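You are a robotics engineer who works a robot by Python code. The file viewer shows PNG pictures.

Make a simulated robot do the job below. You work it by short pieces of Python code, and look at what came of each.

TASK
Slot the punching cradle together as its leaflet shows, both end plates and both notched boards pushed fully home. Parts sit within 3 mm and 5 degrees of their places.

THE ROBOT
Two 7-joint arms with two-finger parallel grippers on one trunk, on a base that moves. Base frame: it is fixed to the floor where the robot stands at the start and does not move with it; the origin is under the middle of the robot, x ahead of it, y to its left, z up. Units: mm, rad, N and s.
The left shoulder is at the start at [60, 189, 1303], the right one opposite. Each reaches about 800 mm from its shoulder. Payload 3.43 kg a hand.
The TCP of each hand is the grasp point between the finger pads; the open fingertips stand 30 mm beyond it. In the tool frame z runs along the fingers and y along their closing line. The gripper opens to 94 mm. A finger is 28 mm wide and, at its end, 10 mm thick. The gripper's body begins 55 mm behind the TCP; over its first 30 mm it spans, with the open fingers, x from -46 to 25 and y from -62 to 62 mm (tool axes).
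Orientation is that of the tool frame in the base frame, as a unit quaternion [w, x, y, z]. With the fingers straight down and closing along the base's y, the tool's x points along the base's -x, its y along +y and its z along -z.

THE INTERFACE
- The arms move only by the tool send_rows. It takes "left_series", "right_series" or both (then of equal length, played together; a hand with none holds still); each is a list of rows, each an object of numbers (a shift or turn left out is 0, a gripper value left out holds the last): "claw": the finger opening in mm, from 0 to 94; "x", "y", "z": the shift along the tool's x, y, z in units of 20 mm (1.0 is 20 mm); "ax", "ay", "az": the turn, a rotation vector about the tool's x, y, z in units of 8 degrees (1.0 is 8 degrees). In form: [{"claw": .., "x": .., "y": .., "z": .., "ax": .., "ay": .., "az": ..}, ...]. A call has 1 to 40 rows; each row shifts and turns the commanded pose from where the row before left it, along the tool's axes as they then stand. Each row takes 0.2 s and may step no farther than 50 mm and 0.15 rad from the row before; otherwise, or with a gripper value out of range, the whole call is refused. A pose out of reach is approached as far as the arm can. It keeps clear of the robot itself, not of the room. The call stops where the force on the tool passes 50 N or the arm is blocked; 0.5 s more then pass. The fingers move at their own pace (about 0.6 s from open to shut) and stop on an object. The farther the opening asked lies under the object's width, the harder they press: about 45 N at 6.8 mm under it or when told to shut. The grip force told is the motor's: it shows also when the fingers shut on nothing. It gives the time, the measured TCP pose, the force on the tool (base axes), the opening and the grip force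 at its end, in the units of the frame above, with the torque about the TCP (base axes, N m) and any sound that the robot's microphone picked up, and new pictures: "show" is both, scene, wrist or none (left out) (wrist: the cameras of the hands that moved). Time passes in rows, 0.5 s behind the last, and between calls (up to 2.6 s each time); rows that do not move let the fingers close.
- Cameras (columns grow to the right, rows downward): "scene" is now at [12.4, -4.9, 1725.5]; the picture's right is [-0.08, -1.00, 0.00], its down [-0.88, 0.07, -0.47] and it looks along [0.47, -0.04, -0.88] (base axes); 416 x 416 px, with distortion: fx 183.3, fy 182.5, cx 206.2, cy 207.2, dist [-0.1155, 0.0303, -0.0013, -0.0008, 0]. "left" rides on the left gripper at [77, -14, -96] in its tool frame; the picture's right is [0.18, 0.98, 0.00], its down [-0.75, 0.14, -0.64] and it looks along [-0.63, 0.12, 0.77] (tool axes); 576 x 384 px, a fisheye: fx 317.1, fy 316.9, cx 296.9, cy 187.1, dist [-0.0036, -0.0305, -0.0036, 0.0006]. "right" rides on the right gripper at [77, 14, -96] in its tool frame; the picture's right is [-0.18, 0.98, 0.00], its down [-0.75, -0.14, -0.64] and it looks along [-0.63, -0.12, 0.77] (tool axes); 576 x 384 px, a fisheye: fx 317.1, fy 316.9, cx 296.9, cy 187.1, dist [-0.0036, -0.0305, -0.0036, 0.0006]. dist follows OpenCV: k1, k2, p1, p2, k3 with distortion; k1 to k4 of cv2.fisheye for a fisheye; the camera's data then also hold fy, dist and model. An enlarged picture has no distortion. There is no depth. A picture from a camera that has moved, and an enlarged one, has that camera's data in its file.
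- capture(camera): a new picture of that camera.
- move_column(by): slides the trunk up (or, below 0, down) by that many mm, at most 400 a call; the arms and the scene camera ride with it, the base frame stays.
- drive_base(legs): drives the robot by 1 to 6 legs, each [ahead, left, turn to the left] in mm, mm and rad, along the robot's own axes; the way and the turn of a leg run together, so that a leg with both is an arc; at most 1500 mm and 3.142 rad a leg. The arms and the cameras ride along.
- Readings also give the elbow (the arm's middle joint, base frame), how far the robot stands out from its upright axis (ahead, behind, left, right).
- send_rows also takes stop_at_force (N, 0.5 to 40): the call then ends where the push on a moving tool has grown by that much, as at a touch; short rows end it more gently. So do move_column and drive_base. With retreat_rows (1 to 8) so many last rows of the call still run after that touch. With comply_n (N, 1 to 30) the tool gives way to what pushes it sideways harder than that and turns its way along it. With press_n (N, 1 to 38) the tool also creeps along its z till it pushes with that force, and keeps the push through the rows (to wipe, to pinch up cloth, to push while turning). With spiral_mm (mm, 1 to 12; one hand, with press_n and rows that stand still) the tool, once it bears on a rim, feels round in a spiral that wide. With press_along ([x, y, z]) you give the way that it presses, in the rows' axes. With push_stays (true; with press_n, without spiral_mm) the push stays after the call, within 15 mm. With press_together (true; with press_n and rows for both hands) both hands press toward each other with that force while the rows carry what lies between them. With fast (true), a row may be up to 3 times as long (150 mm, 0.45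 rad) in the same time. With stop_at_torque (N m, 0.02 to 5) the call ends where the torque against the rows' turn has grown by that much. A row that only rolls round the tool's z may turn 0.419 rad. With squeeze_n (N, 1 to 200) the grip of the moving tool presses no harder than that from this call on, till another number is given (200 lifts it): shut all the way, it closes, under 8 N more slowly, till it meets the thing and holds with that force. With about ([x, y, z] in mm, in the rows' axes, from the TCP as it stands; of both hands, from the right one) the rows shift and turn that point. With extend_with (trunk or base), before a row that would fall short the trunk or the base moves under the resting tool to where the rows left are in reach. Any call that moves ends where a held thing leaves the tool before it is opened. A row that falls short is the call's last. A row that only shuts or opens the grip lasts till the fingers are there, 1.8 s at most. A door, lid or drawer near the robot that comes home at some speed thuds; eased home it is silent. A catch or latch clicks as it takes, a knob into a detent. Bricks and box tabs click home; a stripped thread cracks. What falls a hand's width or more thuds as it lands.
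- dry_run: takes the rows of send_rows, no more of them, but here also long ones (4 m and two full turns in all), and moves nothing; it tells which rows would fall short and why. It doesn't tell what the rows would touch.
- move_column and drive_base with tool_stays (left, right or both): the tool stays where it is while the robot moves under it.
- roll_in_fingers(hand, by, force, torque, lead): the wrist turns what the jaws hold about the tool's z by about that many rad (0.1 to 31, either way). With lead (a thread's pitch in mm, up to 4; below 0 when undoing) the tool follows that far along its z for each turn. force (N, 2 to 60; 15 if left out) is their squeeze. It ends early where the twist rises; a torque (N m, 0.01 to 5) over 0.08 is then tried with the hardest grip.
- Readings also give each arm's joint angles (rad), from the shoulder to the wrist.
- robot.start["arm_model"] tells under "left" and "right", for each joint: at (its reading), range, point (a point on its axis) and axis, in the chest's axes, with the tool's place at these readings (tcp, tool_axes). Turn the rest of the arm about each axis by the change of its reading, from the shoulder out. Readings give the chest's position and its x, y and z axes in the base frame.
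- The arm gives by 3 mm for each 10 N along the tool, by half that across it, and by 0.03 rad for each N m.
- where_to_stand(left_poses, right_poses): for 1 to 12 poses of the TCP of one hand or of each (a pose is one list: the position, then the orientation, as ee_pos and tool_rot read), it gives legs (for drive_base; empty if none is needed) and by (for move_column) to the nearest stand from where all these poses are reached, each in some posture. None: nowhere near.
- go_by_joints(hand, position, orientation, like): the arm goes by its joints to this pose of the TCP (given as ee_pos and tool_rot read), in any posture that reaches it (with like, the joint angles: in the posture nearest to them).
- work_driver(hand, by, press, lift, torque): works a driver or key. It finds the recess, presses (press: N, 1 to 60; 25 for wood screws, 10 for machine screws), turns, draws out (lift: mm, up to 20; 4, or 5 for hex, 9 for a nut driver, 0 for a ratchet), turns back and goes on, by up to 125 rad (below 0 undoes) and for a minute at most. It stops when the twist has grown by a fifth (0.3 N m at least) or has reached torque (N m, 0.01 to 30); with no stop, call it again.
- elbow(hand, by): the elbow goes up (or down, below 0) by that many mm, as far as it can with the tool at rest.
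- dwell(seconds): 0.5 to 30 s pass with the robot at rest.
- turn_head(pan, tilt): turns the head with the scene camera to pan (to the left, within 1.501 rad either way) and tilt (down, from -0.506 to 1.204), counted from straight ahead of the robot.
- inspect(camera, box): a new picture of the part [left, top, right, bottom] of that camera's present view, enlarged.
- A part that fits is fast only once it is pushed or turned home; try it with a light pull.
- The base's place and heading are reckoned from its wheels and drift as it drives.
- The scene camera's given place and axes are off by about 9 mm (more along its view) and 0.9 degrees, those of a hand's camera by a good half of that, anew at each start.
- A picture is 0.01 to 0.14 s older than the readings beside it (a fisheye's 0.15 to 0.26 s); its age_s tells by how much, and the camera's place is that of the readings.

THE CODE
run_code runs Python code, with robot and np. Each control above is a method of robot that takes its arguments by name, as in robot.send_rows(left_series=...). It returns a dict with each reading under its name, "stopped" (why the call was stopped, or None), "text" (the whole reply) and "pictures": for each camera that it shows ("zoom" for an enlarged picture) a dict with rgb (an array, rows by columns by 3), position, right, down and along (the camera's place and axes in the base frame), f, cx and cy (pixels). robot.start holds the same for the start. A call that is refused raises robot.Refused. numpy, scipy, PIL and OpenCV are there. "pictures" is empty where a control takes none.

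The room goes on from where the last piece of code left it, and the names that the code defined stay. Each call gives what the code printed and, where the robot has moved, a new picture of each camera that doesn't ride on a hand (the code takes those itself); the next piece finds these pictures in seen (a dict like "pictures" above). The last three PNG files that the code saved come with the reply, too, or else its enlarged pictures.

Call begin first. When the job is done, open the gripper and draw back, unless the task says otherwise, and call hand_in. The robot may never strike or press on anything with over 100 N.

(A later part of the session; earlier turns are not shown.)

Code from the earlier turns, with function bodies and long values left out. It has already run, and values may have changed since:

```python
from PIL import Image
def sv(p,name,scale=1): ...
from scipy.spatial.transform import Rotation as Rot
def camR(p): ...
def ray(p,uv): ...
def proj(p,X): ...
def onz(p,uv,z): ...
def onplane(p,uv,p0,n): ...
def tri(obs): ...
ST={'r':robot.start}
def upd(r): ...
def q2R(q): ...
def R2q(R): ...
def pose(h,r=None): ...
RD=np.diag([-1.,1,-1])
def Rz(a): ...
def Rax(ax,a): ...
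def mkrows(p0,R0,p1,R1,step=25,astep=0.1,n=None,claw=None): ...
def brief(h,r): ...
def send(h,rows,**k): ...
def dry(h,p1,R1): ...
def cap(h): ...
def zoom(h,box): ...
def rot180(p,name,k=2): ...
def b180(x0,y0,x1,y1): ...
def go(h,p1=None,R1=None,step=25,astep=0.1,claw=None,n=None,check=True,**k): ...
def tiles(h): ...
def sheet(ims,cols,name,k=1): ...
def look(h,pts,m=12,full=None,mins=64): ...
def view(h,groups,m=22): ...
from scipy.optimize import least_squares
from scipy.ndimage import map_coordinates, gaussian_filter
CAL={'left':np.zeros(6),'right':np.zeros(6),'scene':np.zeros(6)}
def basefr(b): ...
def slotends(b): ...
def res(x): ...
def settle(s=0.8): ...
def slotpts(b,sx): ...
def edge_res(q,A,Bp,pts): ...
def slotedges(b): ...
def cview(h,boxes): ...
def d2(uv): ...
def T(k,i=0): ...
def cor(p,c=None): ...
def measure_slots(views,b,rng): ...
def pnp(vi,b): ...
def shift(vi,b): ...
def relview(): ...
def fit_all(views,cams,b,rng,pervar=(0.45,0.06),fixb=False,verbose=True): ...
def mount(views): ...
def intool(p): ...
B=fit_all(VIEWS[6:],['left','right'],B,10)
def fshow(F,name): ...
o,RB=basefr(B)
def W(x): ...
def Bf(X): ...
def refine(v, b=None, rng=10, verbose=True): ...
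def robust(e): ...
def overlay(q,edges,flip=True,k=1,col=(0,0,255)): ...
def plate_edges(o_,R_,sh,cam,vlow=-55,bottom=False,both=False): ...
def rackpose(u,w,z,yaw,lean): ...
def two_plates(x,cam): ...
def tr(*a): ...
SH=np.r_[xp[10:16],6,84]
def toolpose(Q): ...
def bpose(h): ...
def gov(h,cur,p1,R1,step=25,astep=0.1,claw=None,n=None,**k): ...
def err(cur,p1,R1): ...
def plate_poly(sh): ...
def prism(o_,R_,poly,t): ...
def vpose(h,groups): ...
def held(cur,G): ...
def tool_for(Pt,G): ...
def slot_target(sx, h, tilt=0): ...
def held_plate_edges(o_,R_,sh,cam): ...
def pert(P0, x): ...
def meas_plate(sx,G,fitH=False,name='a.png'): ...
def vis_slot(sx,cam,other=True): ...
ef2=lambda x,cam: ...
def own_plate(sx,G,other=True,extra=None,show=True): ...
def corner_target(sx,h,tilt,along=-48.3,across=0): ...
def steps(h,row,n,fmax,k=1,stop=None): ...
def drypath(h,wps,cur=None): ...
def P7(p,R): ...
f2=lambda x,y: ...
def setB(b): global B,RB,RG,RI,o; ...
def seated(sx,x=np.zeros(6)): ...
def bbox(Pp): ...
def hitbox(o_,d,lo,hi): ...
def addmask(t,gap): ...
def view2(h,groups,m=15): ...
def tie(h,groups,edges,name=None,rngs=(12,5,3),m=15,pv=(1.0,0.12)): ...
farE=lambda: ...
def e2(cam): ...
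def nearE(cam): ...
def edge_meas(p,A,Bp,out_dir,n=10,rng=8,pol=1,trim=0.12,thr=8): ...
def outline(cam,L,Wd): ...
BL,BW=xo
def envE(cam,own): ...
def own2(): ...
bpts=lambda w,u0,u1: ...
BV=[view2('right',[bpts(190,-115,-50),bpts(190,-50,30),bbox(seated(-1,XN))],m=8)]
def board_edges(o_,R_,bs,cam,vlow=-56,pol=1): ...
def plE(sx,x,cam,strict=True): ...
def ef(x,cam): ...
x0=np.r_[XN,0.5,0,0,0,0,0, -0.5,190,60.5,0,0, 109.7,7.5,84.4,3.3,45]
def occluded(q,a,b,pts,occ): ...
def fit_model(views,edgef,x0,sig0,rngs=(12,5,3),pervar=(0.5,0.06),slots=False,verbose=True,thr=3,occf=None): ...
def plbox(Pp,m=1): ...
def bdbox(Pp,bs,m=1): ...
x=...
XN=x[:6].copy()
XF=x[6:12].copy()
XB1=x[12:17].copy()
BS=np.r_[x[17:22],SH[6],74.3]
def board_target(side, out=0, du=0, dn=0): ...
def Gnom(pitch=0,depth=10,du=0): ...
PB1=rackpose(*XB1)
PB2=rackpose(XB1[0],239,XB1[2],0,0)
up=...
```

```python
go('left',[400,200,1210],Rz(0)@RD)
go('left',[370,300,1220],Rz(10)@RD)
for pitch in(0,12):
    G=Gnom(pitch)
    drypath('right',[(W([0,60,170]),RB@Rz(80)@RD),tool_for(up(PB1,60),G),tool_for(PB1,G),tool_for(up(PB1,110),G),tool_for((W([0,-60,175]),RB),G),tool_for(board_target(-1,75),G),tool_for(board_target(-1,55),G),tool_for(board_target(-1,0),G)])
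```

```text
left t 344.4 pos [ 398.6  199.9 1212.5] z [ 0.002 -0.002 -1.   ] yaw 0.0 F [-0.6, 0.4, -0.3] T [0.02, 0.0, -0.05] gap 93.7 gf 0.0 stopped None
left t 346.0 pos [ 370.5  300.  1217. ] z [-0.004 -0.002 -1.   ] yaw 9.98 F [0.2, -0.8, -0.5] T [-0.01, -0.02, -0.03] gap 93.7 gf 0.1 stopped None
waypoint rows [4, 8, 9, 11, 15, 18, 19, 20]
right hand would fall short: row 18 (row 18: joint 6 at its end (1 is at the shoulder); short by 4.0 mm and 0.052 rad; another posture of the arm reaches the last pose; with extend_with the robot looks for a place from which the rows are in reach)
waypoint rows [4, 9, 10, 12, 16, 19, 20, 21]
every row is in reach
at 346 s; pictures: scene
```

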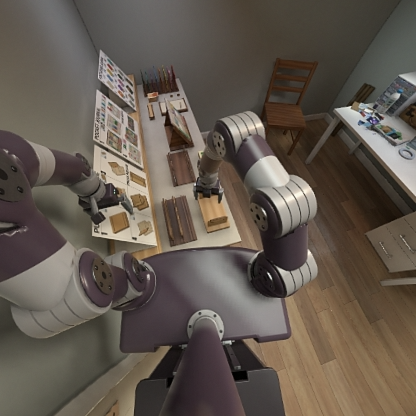

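```python
print(ST['r']['left_elbow'])
Gb=Gnom(12,13); Gb=(Gb[0]+[0,-0.4,0],Gb[1])
pgb,Rgb=tool_for(PB1,Gb)
go('right',W([0,60,170]),RB@Rz(80)@RD,astep=0.13)
go('right',pgb+[0,0,90],Rgb,astep=0.13,claw=32)
gov('right',bpose('right'),pgb+[0,0,60],Rgb); settle()
def topE(Pp,cam,u0=-100,u1=-20):
    return [(Pp[0]+Pp[1]@[u0,s_*SH[6]/2,0],Pp[0]+Pp[1]@[u1,s_*SH[6]/2,0],Pp[1]@[0,s_,0],10,0) for s_ in(-1,1)]
def cradleE(cam): return plE(-1,XN,cam)+plE(1,XF,cam)+outline(cam,BL,BW)
def cradleO(): return [plbox(seated(-1,XN)),plbox(seated(1,XF))]
def tie(h,groups,edges,name=None,rngs=(12,5,3),m=15,pv=(1.0,0.12),occ=None):
    v=view2(h,groups,m); e=lambda x,cam: edges(cam)
    fit_model([v],e,[0.],[1.],rngs=rngs,pervar=pv,verbose=False,occf=lambda x:cradleO() if occ is None else occ)
    print('  tie dx',v['dx'],ST['fit'])
    if name: sheet([overlay(q,edges(q['position']),False,1.2) for q in v['Q']],min(3,len(groups)),name)
    return toolpose(v['Q'][0]),v
gb=[W([[-70,189,60],[10,189,60],[-70,189,10]]),bbox(seated(1)),bbox(seated(-1))]
Eb=lambda cam: cradleE(cam)+topE(PB1,cam)
cur,v=tie('right',gb,Eb,'a.png'); err(cur,pgb,Rgb); sv(v['full'],'b.png',2)
```

```text
[184.5, 231.0, 1608.6]
right t 349.3 pos [ 516.3    8.6 1012.4] z [-0.004  0.004 -1.   ] yaw 90.97 F [-0.5, -0.2, 0.6] T [-0.02, 0.01, -0.02] gap 94.0 gf 0.1 stopped None
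right t 352.1 pos [491.2 137.  981.1] z [ 0.208  0.04  -0.977] yaw 11.08 F [-0.8, -0.4, -0.7] T [-0.01, -0.02, -0.01] gap 32.2 gf 0.0 stopped None
right t 353.0 pos [491.1 137.7 949.4] z [ 0.205  0.031 -0.978] yaw 10.55 F [0.3, -0.2, -0.5] T [0.0, -0.01, 0.05] gap 32.2 gf 0.1 stopped None
  tie dx [-0.351  0.346  0.175  0.089  0.047 -0.047] (104, np.float64(0.26920349867379156), np.float64(0.7692307692307693))
  off (tool axes) mm [-12.077  -0.155 -58.57 ] deg [0.351 0.128 0.241]
at 354 s; pictures: scene, b.png
```

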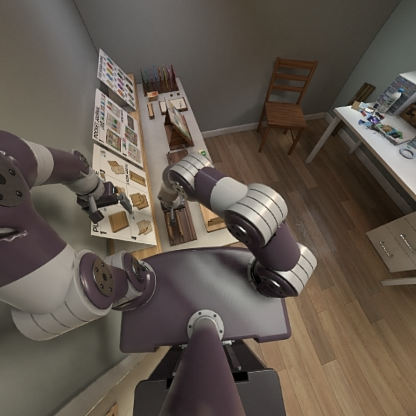

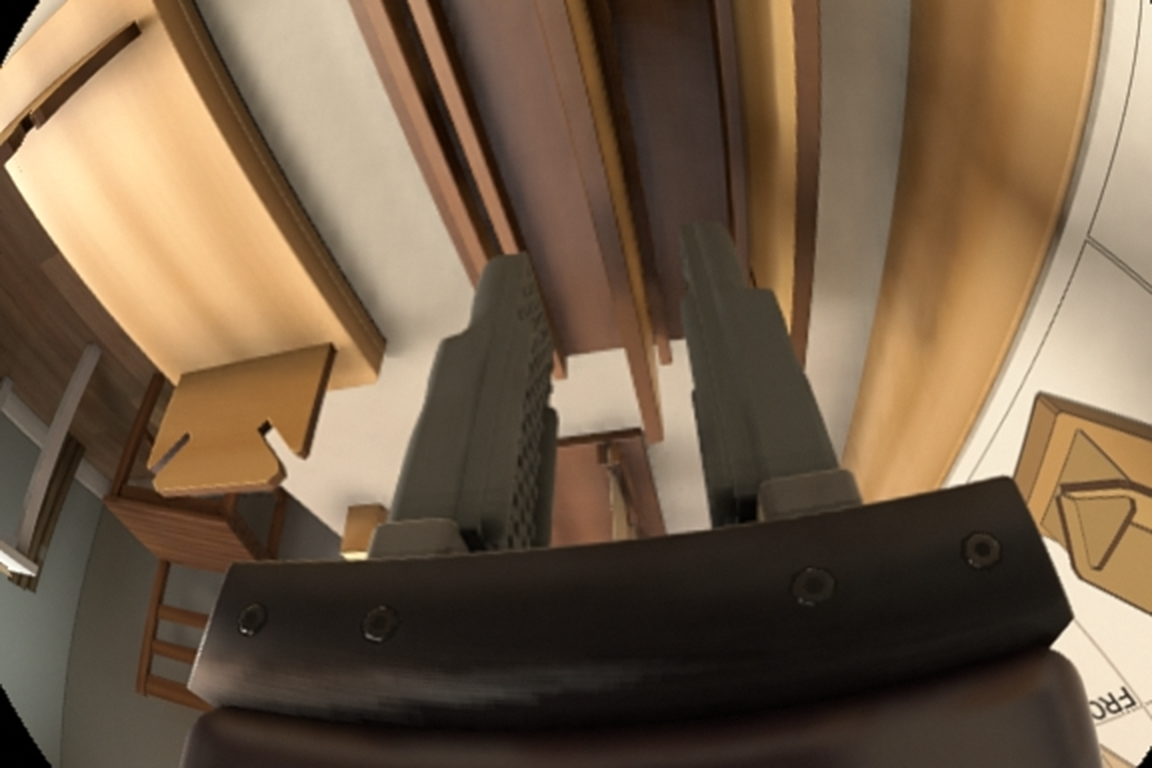

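```python
def sheet(ims,cols,name,k=1):
    ims=[Image.fromarray(np.ascontiguousarray(i)) if isinstance(i,np.ndarray) else i for i in ims]
    w=max(i.width for i in ims);hh=max(i.height for i in ims)
    S=Image.new('RGB',(w*cols,hh*int(np.ceil(len(ims)/cols))))
    for j,i in enumerate(ims): S.paste(i,((j%cols)*w,(j//cols)*hh))
    k=min(k,1750/max(S.size))
    if k!=1: S=S.resize((int(S.width*k),int(S.height*k)),Image.LANCZOS)
    S.save(name)
gov('right',cur,pgb,Rgb,step=12,stop_at_force=8); settle()
gb=[W([[-70,189,60],[-10,189,60],[-50,189,10]]),bbox(seated(1)),W([[-60,61,0],[30,61,0],[0,-60,0]])]
cur,v=tie('right',gb,Eb,'a.png'); d,a=err(cur,pgb,Rgb)
```

```text
right t 356.5 pos [493.2 137.9 891. ] z [ 0.202  0.041 -0.979] yaw 10.95 F [-0.6, 0.6, -0.1] T [0.0, 0.01, 0.01] gap 32.2 gf 0.1 stopped None
  tie dx [-0.782  1.658 -0.098 -0.099 -0.056 -0.128] (48, np.float64(0.12542625968242993), np.float64(0.9166666666666666))
  off (tool axes) mm [-0.296 -0.042 -1.67 ] deg [-0.001  0.068 -0.128]
at 357 s; pictures: scene, a.png
```

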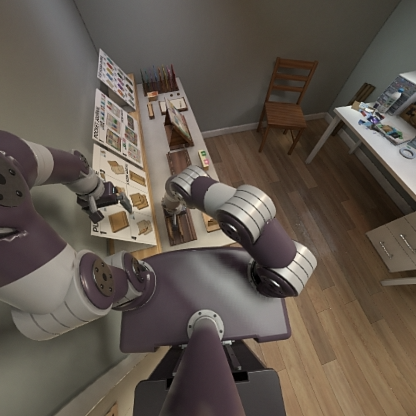

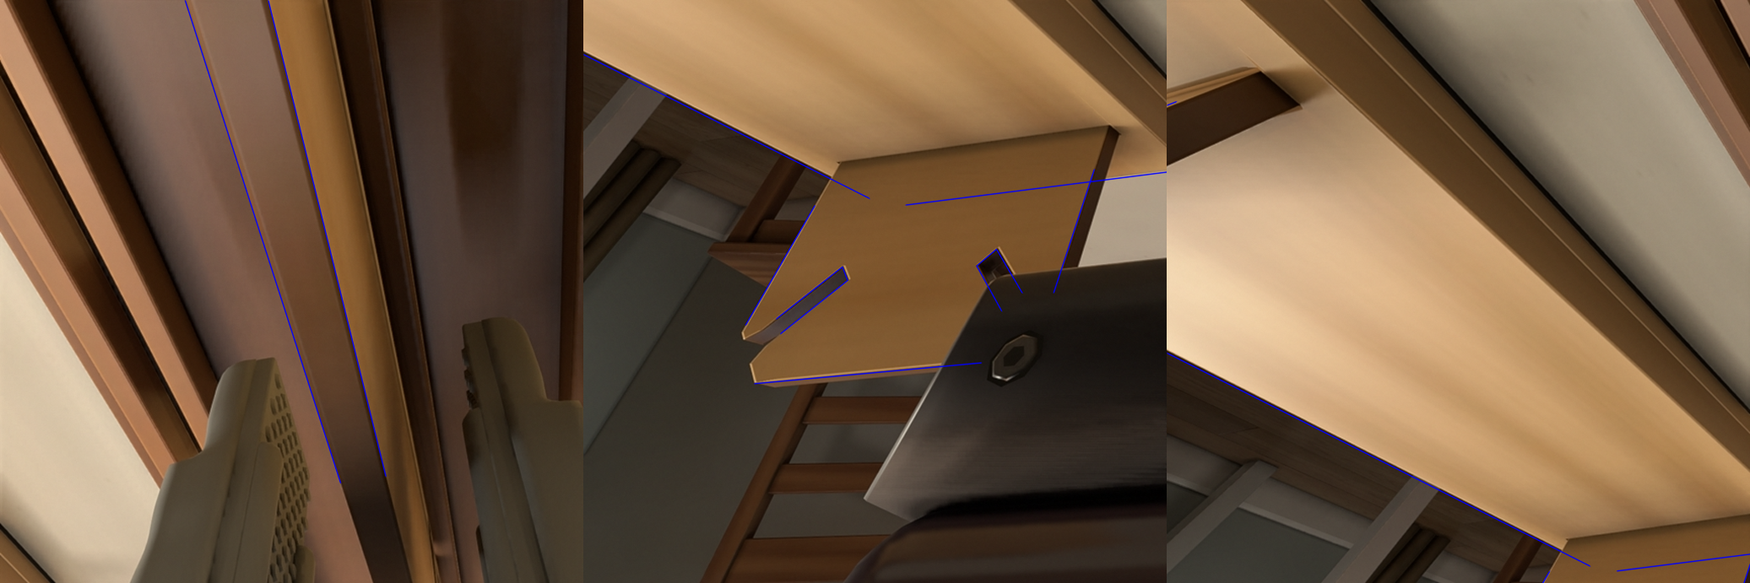

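```python
send('right',[dict(claw=14)]); send('right',[dict(claw=0)]); settle()
cur,v=tie('right',gb,Eb); err(cur,pgb,Rgb); print(ST['r']['right_force'],ST['r']['right_finger_gap'])
GB1=(cur[1].T@(PB1[0]-cur[0]),cur[1].T@PB1[1]); print(GB1)
gov('right',cur,cur[0]+[0,0,30],cur[1],step=8,stop_at_force=15)
go('right',*tool_for(up(PB1,115),GB1),step=20)
go('right',*tool_for((W([0,-60,175]),RB),GB1),step=20)
go('right',*tool_for(board_target(-1,85),GB1),step=15,astep=0.07); settle()
print(ST['r']['right_joint angles'])
sv(cap('right'),'a.png',2)
```

```text
right t 358.1 pos [493.1 138.2 890.8] z [ 0.212  0.04  -0.976] yaw 10.97 F [-1.1, 0.2, -0.4] T [0.0, 0.01, 0.02] gap 14.1 gf 0.1 stopped None
right t 358.6 pos [493.  138.1 890.8] z [ 0.209  0.046 -0.977] yaw 10.93 F [0.8, 1.0, 0.2] T [-0.01, 0.09, 0.0] gap 9.6 gf 44.9 stopped None
  tie dx [-1.05  -0.585 -0.504  0.06  -0.03  -0.065] (42, np.float64(0.18458289759882285), np.float64(0.9047619047619048))
  off (tool axes) mm [ 0.045 -0.132 -1.564] deg [-0.194 -0.351 -0.019]
[0.2, -0.1, 0.0] 9.6
(array([ -2.816,  -0.231, -11.136]), array([[-0.977, -0.   , -0.214],
       [-0.001,  1.   ,  0.003],
       [ 0.214,  0.003, -0.977]]))
right t 361.0 pos [492.7 136.7 918.9] z [ 0.209  0.046 -0.977] yaw 10.93 F [0.7, 0.6, -0.3] T [-0.01, -0.01, 0.0] gap 9.6 gf 45.7 stopped None
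right t 362.5 pos [ 492.1  137.9 1008.5] z [ 0.212  0.04  -0.976] yaw 10.97 F [0.5, 0.2, -0.9] T [0.05, -0.02, 0.01] gap 9.6 gf 45.1 stopped None
right t 365.6 pos [ 536.5 -106.7 1004.2] z [ 0.208  0.042 -0.977] yaw 10.95 F [-0.5, -0.4, -0.6] T [-0.01, 0.0, 0.0] gap 9.6 gf 44.9 stopped None
right t 369.5 pos [ 549.9 -154.5  970. ] z [ 0.073  0.724 -0.686] yaw 2.1 F [0.2, 0.1, -1.6] T [-0.01, -0.02, 0.02] gap 9.6 gf 44.6 stopped None
[0.346, 1.379, -0.204, 1.724, -2.016, -0.897, 1.67]
at 370 s; pictures: scene, a.png
```

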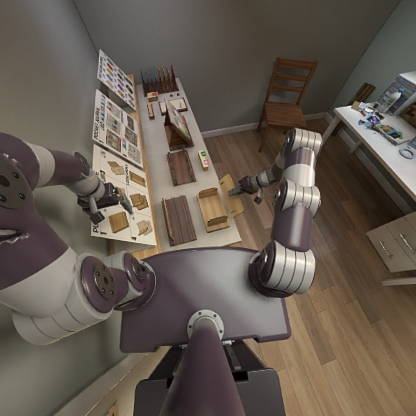

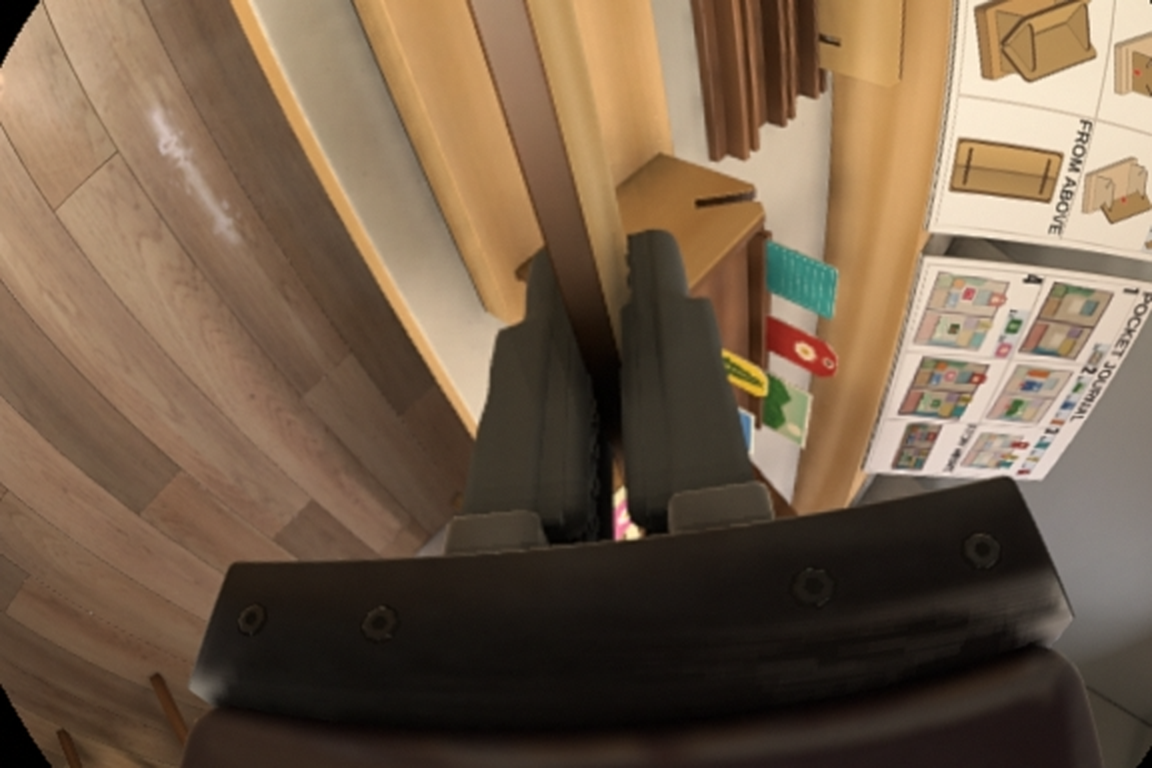

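```python
go('left',[430,170,1130],Rz(-30)@RD,claw=8)
go('left',W([0,60,160]),RB@Rz(-100)@RD); settle()
p=cap('left'); rot180(p,'a.png')
def bdpts(Pp,u0,u1,v0=-76,v1=0): return Pp[0]+np.array([[u,0,v_] for u in(u0,u1) for v_ in(v0,v1)])@Pp[1].T
pr=cap('right'); Ph=held(toolpose(cor(pr)),GB1)
vl=view2('left',[bdpts(Ph,-112,-50),bdpts(Ph,50,112),bbox(seated(-1)),bbox(seated(1))],m=8)
sheet([overlay(cor(t),cradleE(cor(t)['position'])+board_edges(*Ph,BS,cor(t)['position'],-74.3),True,1.4) for t in vl['tiles']],2,'b.png')
```

```text
left t 372.9 pos [ 431.2  169.8 1130.5] z [ 0.004  0.001 -1.   ] yaw -30.02 F [0.6, 0.7, 0.4] T [-0.02, 0.01, 0.03] gap 7.0 gf 0.2 stopped None
left t 375.7 pos [ 514.4   10.8 1005.1] z [-0.001  0.001 -1.   ] yaw -89.19 F [-0.1, 0.2, -0.4] T [-0.01, 0.0, 0.01] gap 7.0 gf 0.0 stopped None
at 377 s; pictures: scene, a.png, b.png
```

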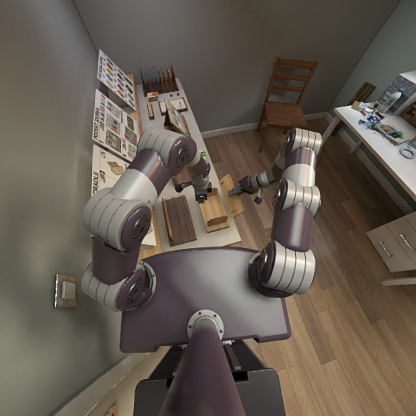

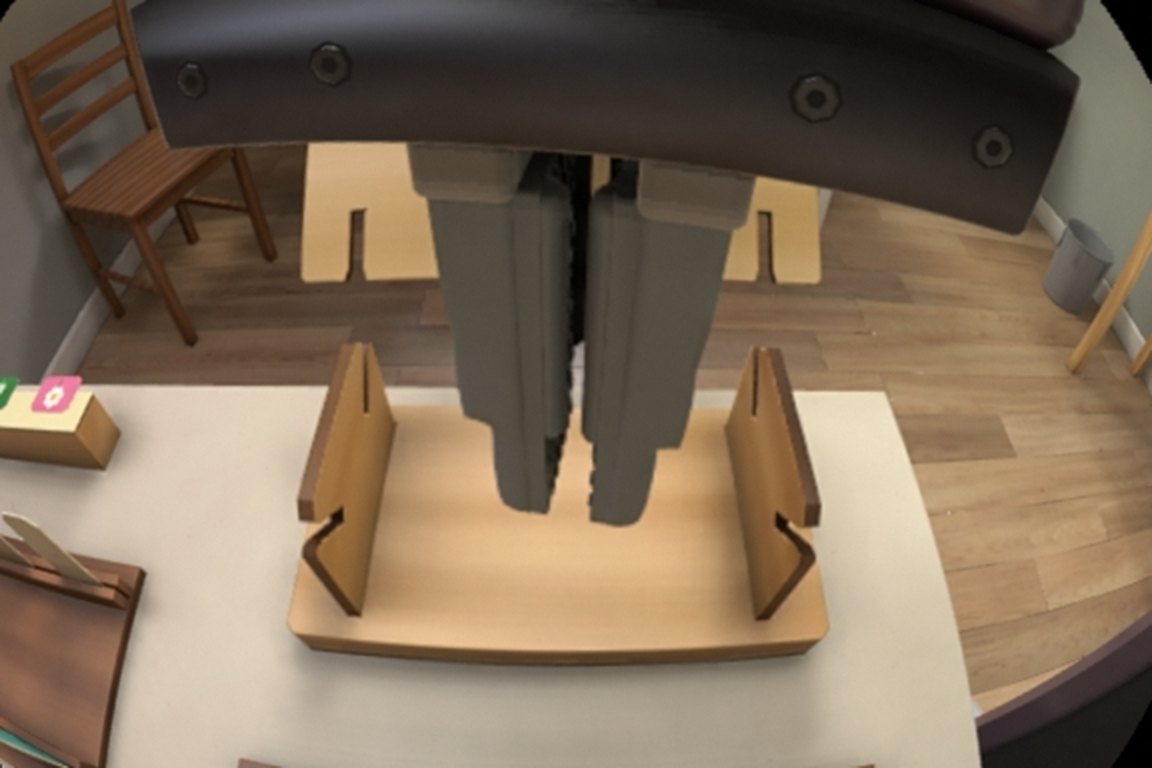

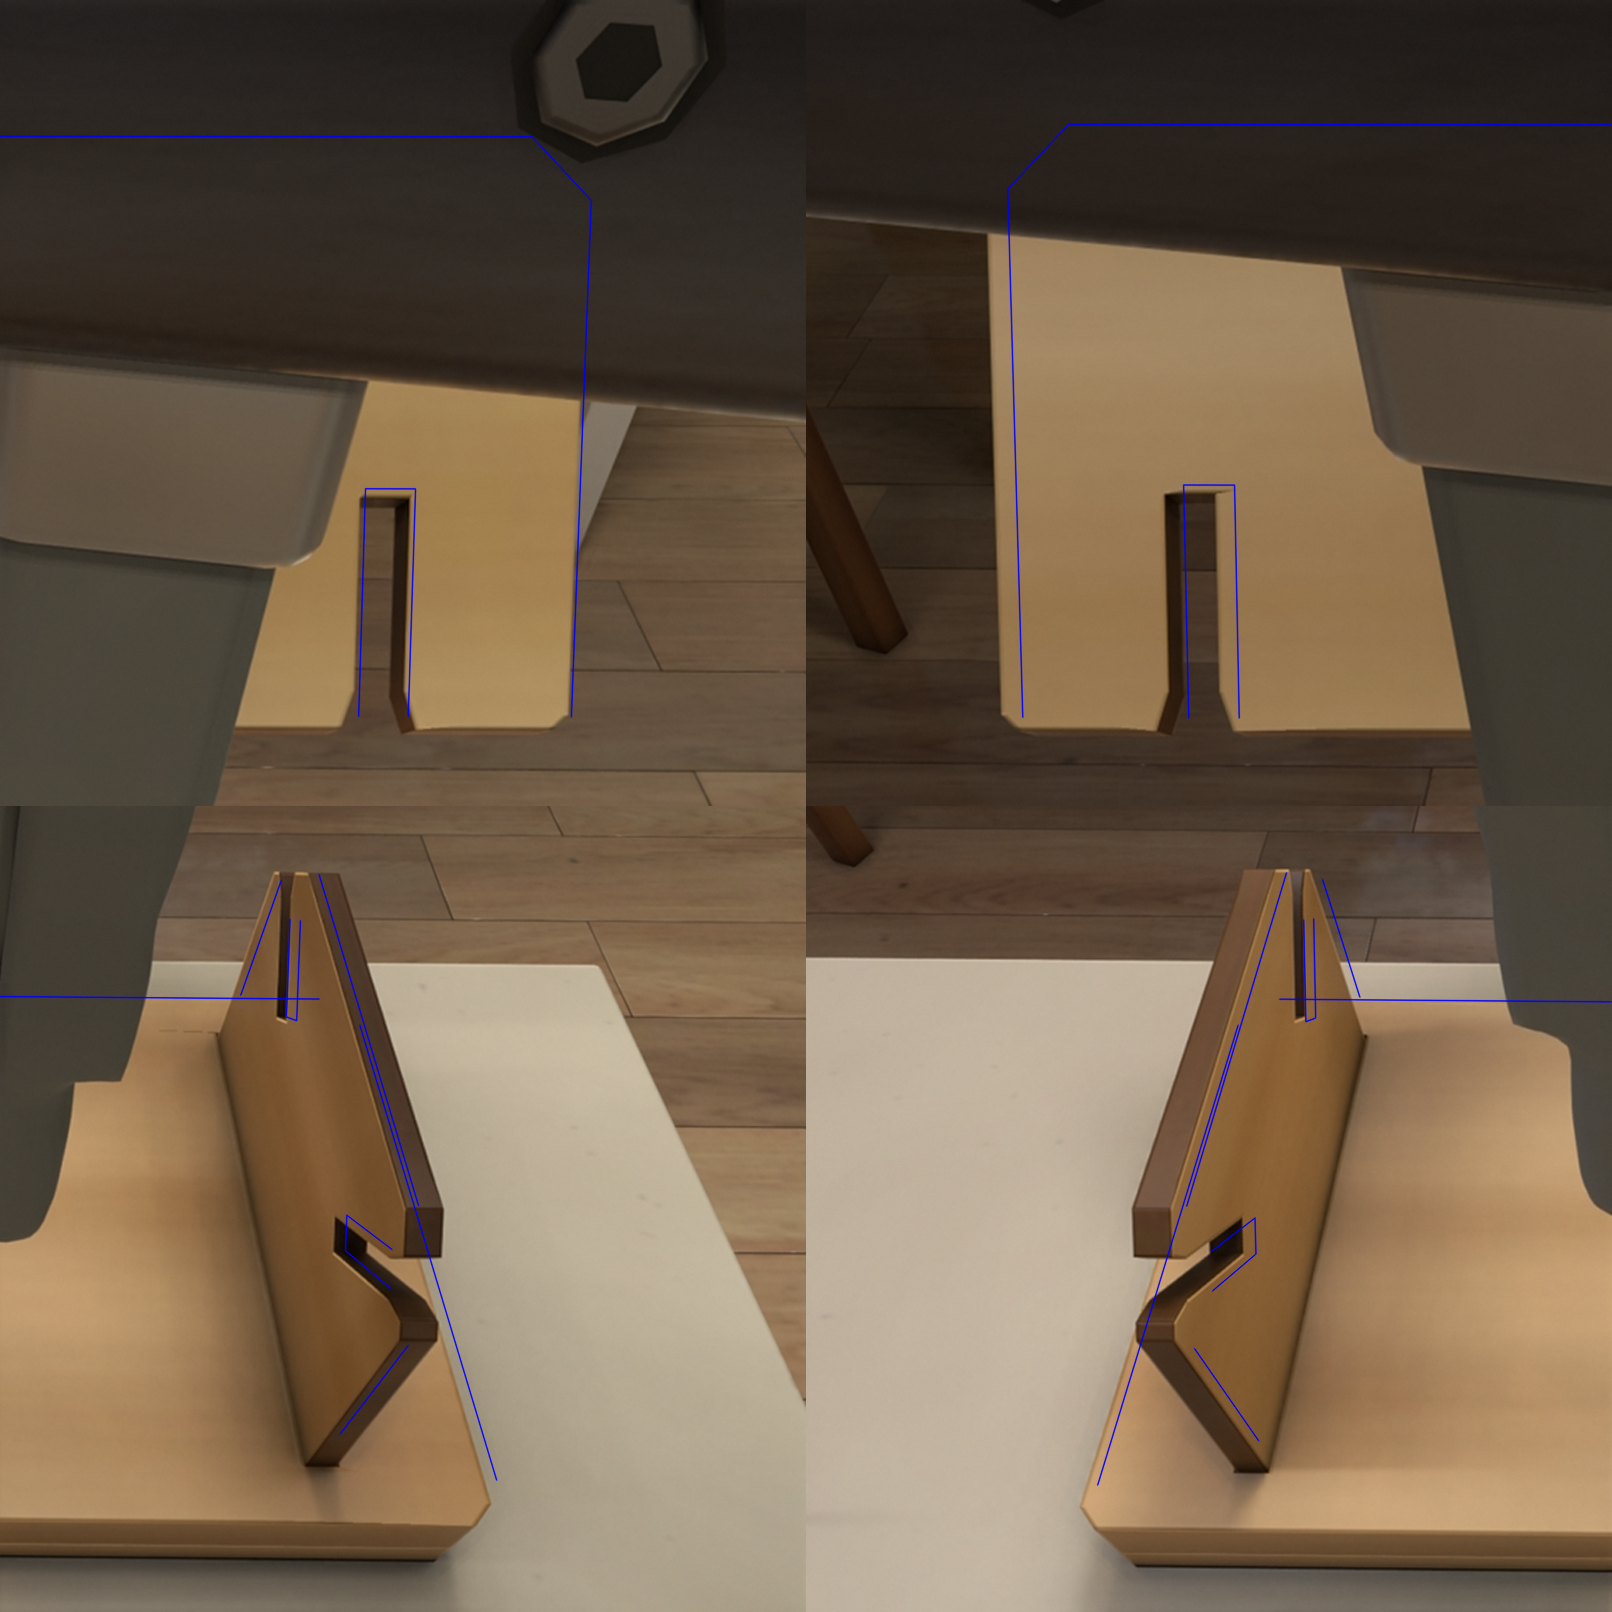

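```python
def pertB(P0,x):  # about the lower edge's middle, board axes
    R=P0[1]@Rot.from_rotvec(np.radians(x[3:6])).as_matrix(); b=P0[0]-P0[1]@[0,0,74.3]+P0[1]@x[:3]
    return b+R@[0,0,74.3],R
def held_board_edges(Pp,cam,H=None):
    H=BS[6] if H is None else H
    c=Pp[1].T@(cam-Pp[0]); sg=np.sign(c[1]); t=SH[6]; pt=lambda u,w,v:Pp[0]+Pp[1]@np.array([u,w,v])
    if abs(c[1])<30:
        return topE(Pp,cam,-75,-22)+[(pt(-65,sg*t/2,-H),pt(10,sg*t/2,-H),Pp[1]@[0,sg,0],10,0)]
    E=board_edges(*Pp,BS,cam,-H+6,pol=0)
    for s_ in(-1,1):
        E.append((pt(s_*106,sg*t/2,-H),pt(s_*91,sg*t/2,-H),Pp[1]@[0,0,1],4,0)); E.append((pt(s_*78,sg*t/2,-H),pt(s_*30,sg*t/2,-H),Pp[1]@[0,0,1],6,0))
    return E
def report(side,Pm):
    T0=board_target(side,0); out=[]
    for u in(-BS[2],BS[2]):
        d=T0[1].T@((Pm[0]+Pm[1]@[u,0,-74.3])-(T0[0]+T0[1]@[u,0,-74.3])); out.append(d)
    a=np.degrees(Rot.from_matrix(T0[1].T@Pm[1]).as_rotvec())
    print('  notch mouths (along, normal, out): near',out[0],'far',out[1],'rot',a); return np.array(out),a
def meas_board(h,side,G,obs_dx=None,fitH=False,rngs=(14,6,3)):
    oh='left' if h=='right' else 'right'
    pr=cap(h); Ph=held(toolpose(cor(pr)),G)
    vr=view2(h,[bdpts(Ph,-60,-15,-76,0),bbox(seated(1))],m=10)
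    vo=view2(oh,[bdpts(Ph,-112,-50),bdpts(Ph,50,112),bbox(seated(-1)),bbox(seated(1))],m=8)
    if obs_dx is not None: vo['dx']=obs_dx
    vr['tiles'][0].pop('mask')
    def ef(x,cam): return held_board_edges(pertB(Ph,x),cam,BS[6]+x[6])+cradleE(cam)+extraE(cam)
    x=fit_model([vr,vo],ef,np.zeros(7),[2,1.5,2,.3,.5,.3,1 if fitH else 0.01],rngs=rngs,pervar=(1.2,0.12),occf=lambda x:cradleO()+extraO()+[bdbox(pertB(Ph,x),BS,0.3)])
    print('  dx',vr['dx'],vo['dx']); Pm=pertB(Ph,x); cur=toolpose(vr['Q'][0]); Gn=(cur[1].T@(Pm[0]-cur[0]),cur[1].T@Pm[1]); print('  G',Gn[0],np.degrees(Rot.from_matrix(G[1].T@Gn[1]).as_rotvec()))
    out,a=report(side,Pm)
    sheet([overlay(q,ef(x,q['position']),q['cam']==oh) for q in vo['Q']+vr['Q']],3,'a.png')
    return cur,Gn,Pm,vo,x
extraE=lambda cam:[]; extraO=lambda:[]
gov('right',bpose('right'),*tool_for(board_target(-1,69),GB1),step=5,stop_at_force=5); settle()
cur,Gn,Pm,vo,x=meas_board('right',-1,GB1,fitH=True,rngs=(16,12,6,3))
```

```text
right t 377.7 pos [ 545.8 -141.4  956.7] z [ 0.082  0.723 -0.686] yaw 2.16 F [-0.4, 0.2, -1.0] T [-0.01, 0.05, 0.03] gap 9.6 gf 44.4 stopped None
x [-0.431  1.344 -0.02   0.264  0.063 -0.054  0.134] 
sd [0.04  0.067 0.06  0.038 0.023 0.049 0.057] n 275 med 0.104 inl 0.97
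  dx [ 0.99  -0.233 -0.629  0.099 -0.029  0.088] [-2.453  0.449  0.221  0.145  0.092 -0.078]
  G [ -3.007  -0.263 -10.99 ] [ 0.194 -0.028  0.02 ]
  notch mouths (along, normal, out): near [-0.646  1.406 68.119] far [-0.647  1.745 68.177] rot [ 0.448 -0.019  0.115]
at 379 s; pictures: scene, a.png
```

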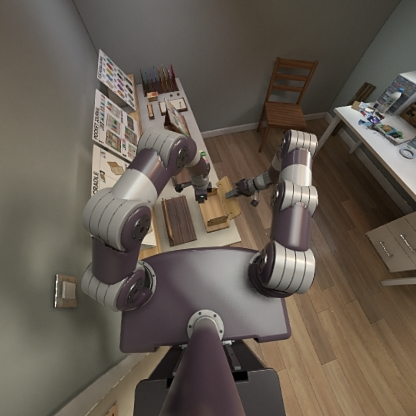

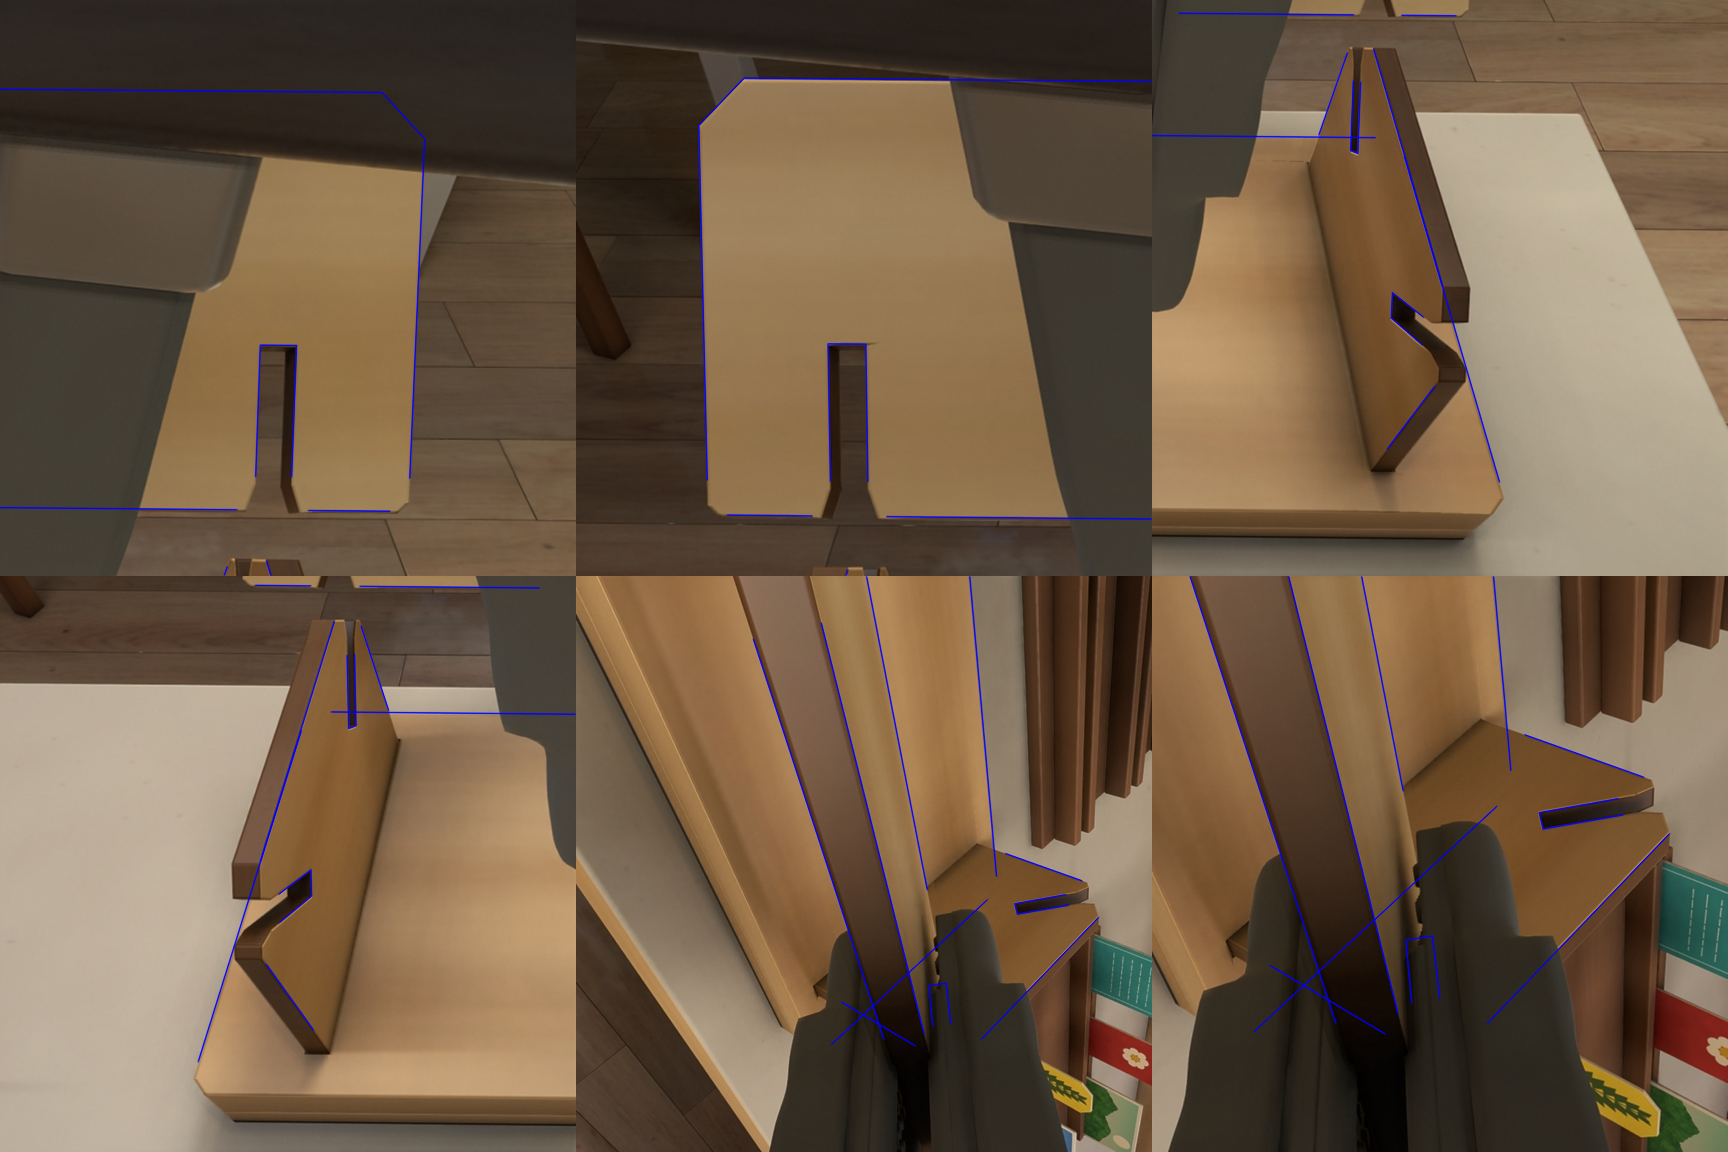

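```python
BS[6]=74.4; GB1=Gn
for out_ in(63,48,36):
    r=gov('right',cur,*tool_for(board_target(-1,out_),GB1),step=3,stop_at_force=4); r2=settle(); print(r2['right_force'])
    cur,Gn,Pm,vo,x=meas_board('right',-1,GB1,vo['dx'])
    if r['stopped']: break
```

```text
right t 379.2 pos [ 546.4 -139.2  953. ] z [ 0.077  0.719 -0.691] yaw 2.32 F [-0.1, -0.3, -0.4] T [-0.02, -0.04, -0.02] gap 9.6 gf 45.5 stopped None
[-0.6, -0.1, 0.6]
x [-0.3    0.174 -1.748  0.076  0.171 -0.039  0.   ] 
sd [0.037 0.063 0.035 0.037 0.023 0.047 0.01 ] n 283 med 0.116 inl 0.98
  dx [-0.057 -1.374  0.702  0.121 -0.002  0.064] [-2.449  0.395  0.22   0.136  0.096 -0.093]
  G [ -3.329  -0.259 -10.884] [ 0.006  0.06  -0.002]
  notch mouths (along, normal, out): near [ 0.384  0.456 63.672] far [ 0.383  0.292 63.308] rot [ 0.034  0.123 -0.056]
right t 381.7 pos [ 545.4 -127.8  941. ] z [ 0.082  0.719 -0.69 ] yaw 2.19 F [0.2, -0.5, -0.2] T [0.03, -0.04, 0.0] gap 9.6 gf 45.1 stopped None
[0.5, -0.4, -0.2]
x [-0.74   1.286 -0.966 -0.043 -0.057 -0.023 -0.004] 
sd [0.033 0.05  0.035 0.036 0.023 0.045 0.01 ] n 316 med 0.181 inl 0.94
  dx [ 1.462 -0.661  0.946  0.183 -0.105  0.009] [-3.292 -0.05  -0.372 -0.007  0.215  0.009]
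  G [ -1.927  -0.182 -11.626] [-0.02  -0.251  0.058]
  notch mouths (along, normal, out): near [ 0.569 -0.81  46.737] far [ 0.565  0.031 47.511] rot [-0.225 -0.263  0.285]
right t 383.8 pos [ 541.  -121.1  934.7] z [ 0.082  0.719 -0.69 ] yaw 2.19 F [0.3, 0.3, -1.3] T [0.0, -0.02, -0.02] gap 9.6 gf 45.3 stopped None
[0.1, 0.6, 0.2]
x [ 1.     1.746  1.334 -0.276  0.153 -0.143  0.003] 
sd [0.039 0.049 0.033 0.04  0.026 0.051 0.01 ] n 320 med 0.296 inl 0.83
  dx [ 2.928  1.782  0.276  0.107 -0.294 -0.131] [-0.617 -0.124 -0.823 -0.054 -0.204 -0.16 ]
  G [ -2.659  -0.229 -11.272] [-0.017 -0.011  0.004]
  notch mouths (along, normal, out): near [-0.524  0.991 37.174] far [-0.524  1.196 37.319] rot [-0.384 -0.05   0.069]
at 385 s; pictures: scene, a.png
```

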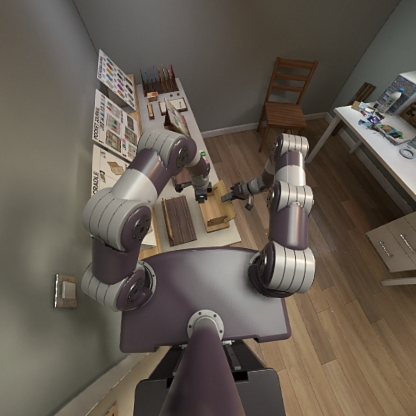

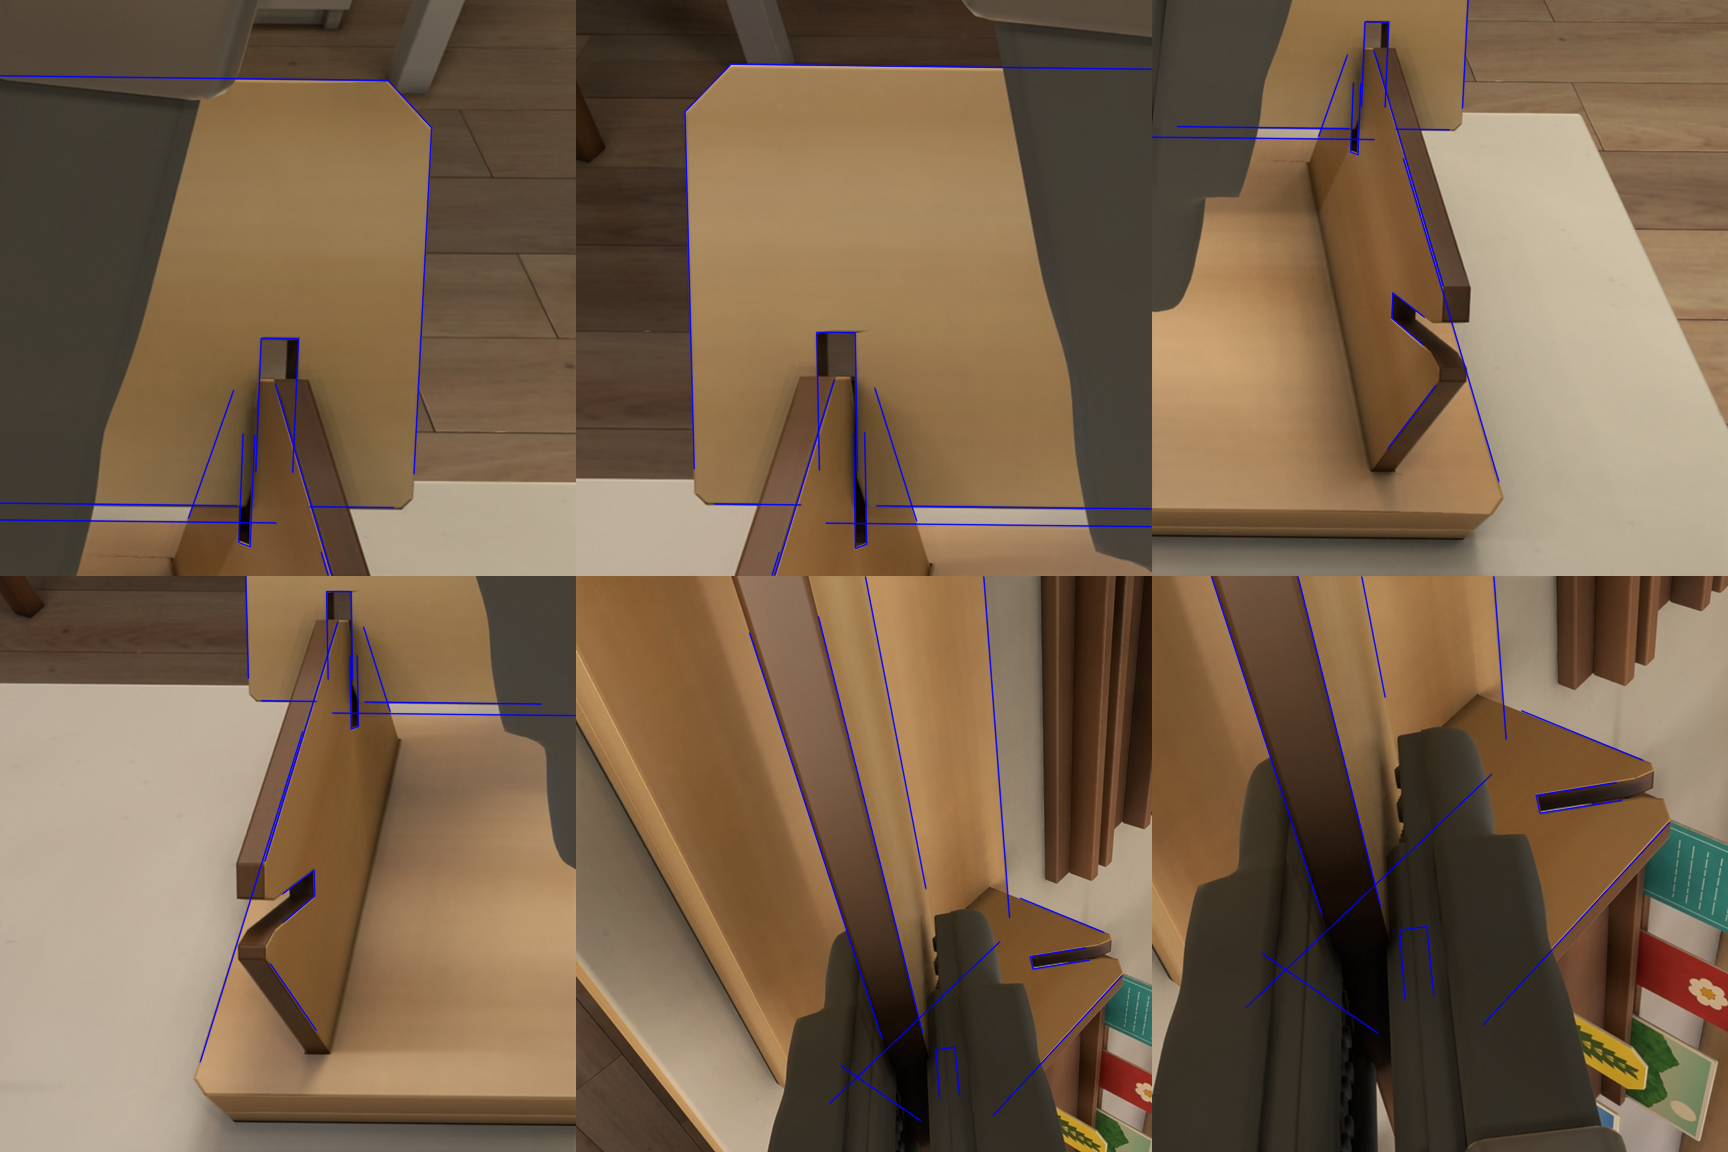

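```python
def meas_board(h,side,G,obs_dx=None,rngs=(12,6,3),show=True):
    global XN,XF
    oh='left' if h=='right' else 'right'
    pr=cap(h); Ph=held(toolpose(cor(pr)),G)
    vr=view2(h,[bdpts(Ph,-60,-15,-76,0),bbox(seated(1))],m=10)
    vo=view2(oh,[bdpts(Ph,-112,-50),bdpts(Ph,50,112),bbox(seated(-1)),bbox(seated(1))],m=8)
    if obs_dx is not None: vo['dx']=obs_dx
    vr['tiles'][0].pop('mask')
    def pl(x):
        a=XN.copy();b=XF.copy(); a[[0,1,3,5]]=x[6:10]; b[[0,1,3,5]]=x[10:14]; return a,b
    def ef(x,cam):
        a,b=pl(x); return held_board_edges(pertB(Ph,x),cam)+plE(-1,a,cam)+plE(1,b,cam)+outline(cam,BL,BW)+extraE(cam)
    x0=np.r_[np.zeros(6),XN[[0,1,3,5]],XF[[0,1,3,5]]]
    x=fit_model([vr,vo],ef,x0,[2,1.5,2,.3,.5,.3]+[.2,.2,1,.2]*2,rngs=rngs,pervar=(1.2,0.12),occf=lambda x:[plbox(seated(-1,pl(x)[0]),0.3),plbox(seated(1,pl(x)[1]),0.3)]+extraO()+[bdbox(pertB(Ph,x),BS,0.3)],verbose=False)
    XN,XF=pl(x); print('  plates',XN,XF,ST['fit'])
    print('  dx',vr['dx'],vo['dx']); Pm=pertB(Ph,x); cur=toolpose(vr['Q'][0]); Gn=(cur[1].T@(Pm[0]-cur[0]),cur[1].T@Pm[1]); print('  G',Gn[0],np.degrees(Rot.from_matrix(G[1].T@Gn[1]).as_rotvec()))
    out,a=report(side,Pm)
    if show: sheet([overlay(q,ef(x,q['position']),q['cam']==oh) for q in vo['Q']+vr['Q']],3,'a.png')
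    return cur,Gn,Pm,vo,out
dxo=np.array([-2.449,0.395,0.22,0.136,0.096,-0.093])
cur,Gn,Pm,vo,out=meas_board('right',-1,GB1,dxo)
```

```text
plates [ 0.494 -0.077 -0.26   0.068  0.048 -0.031] [ 0.409 -0.077 -0.474 -0.596 -0.119  0.086] (322, np.float64(0.15875522333484865), np.float64(0.8850931677018633))
  dx [ 0.801  1.15  -0.123  0.033  0.085  0.035] [-1.693  0.627  0.189  0.188 -0.059 -0.069]
  G [ -2.887  -0.278 -10.952] [-0.012  0.051 -0.013]
  notch mouths (along, normal, out): near [-0.987 -0.13  36.622] far [-0.989  0.597 37.019] rot [-0.035 -0.135  0.247]
at 385 s; pictures: a.png
```

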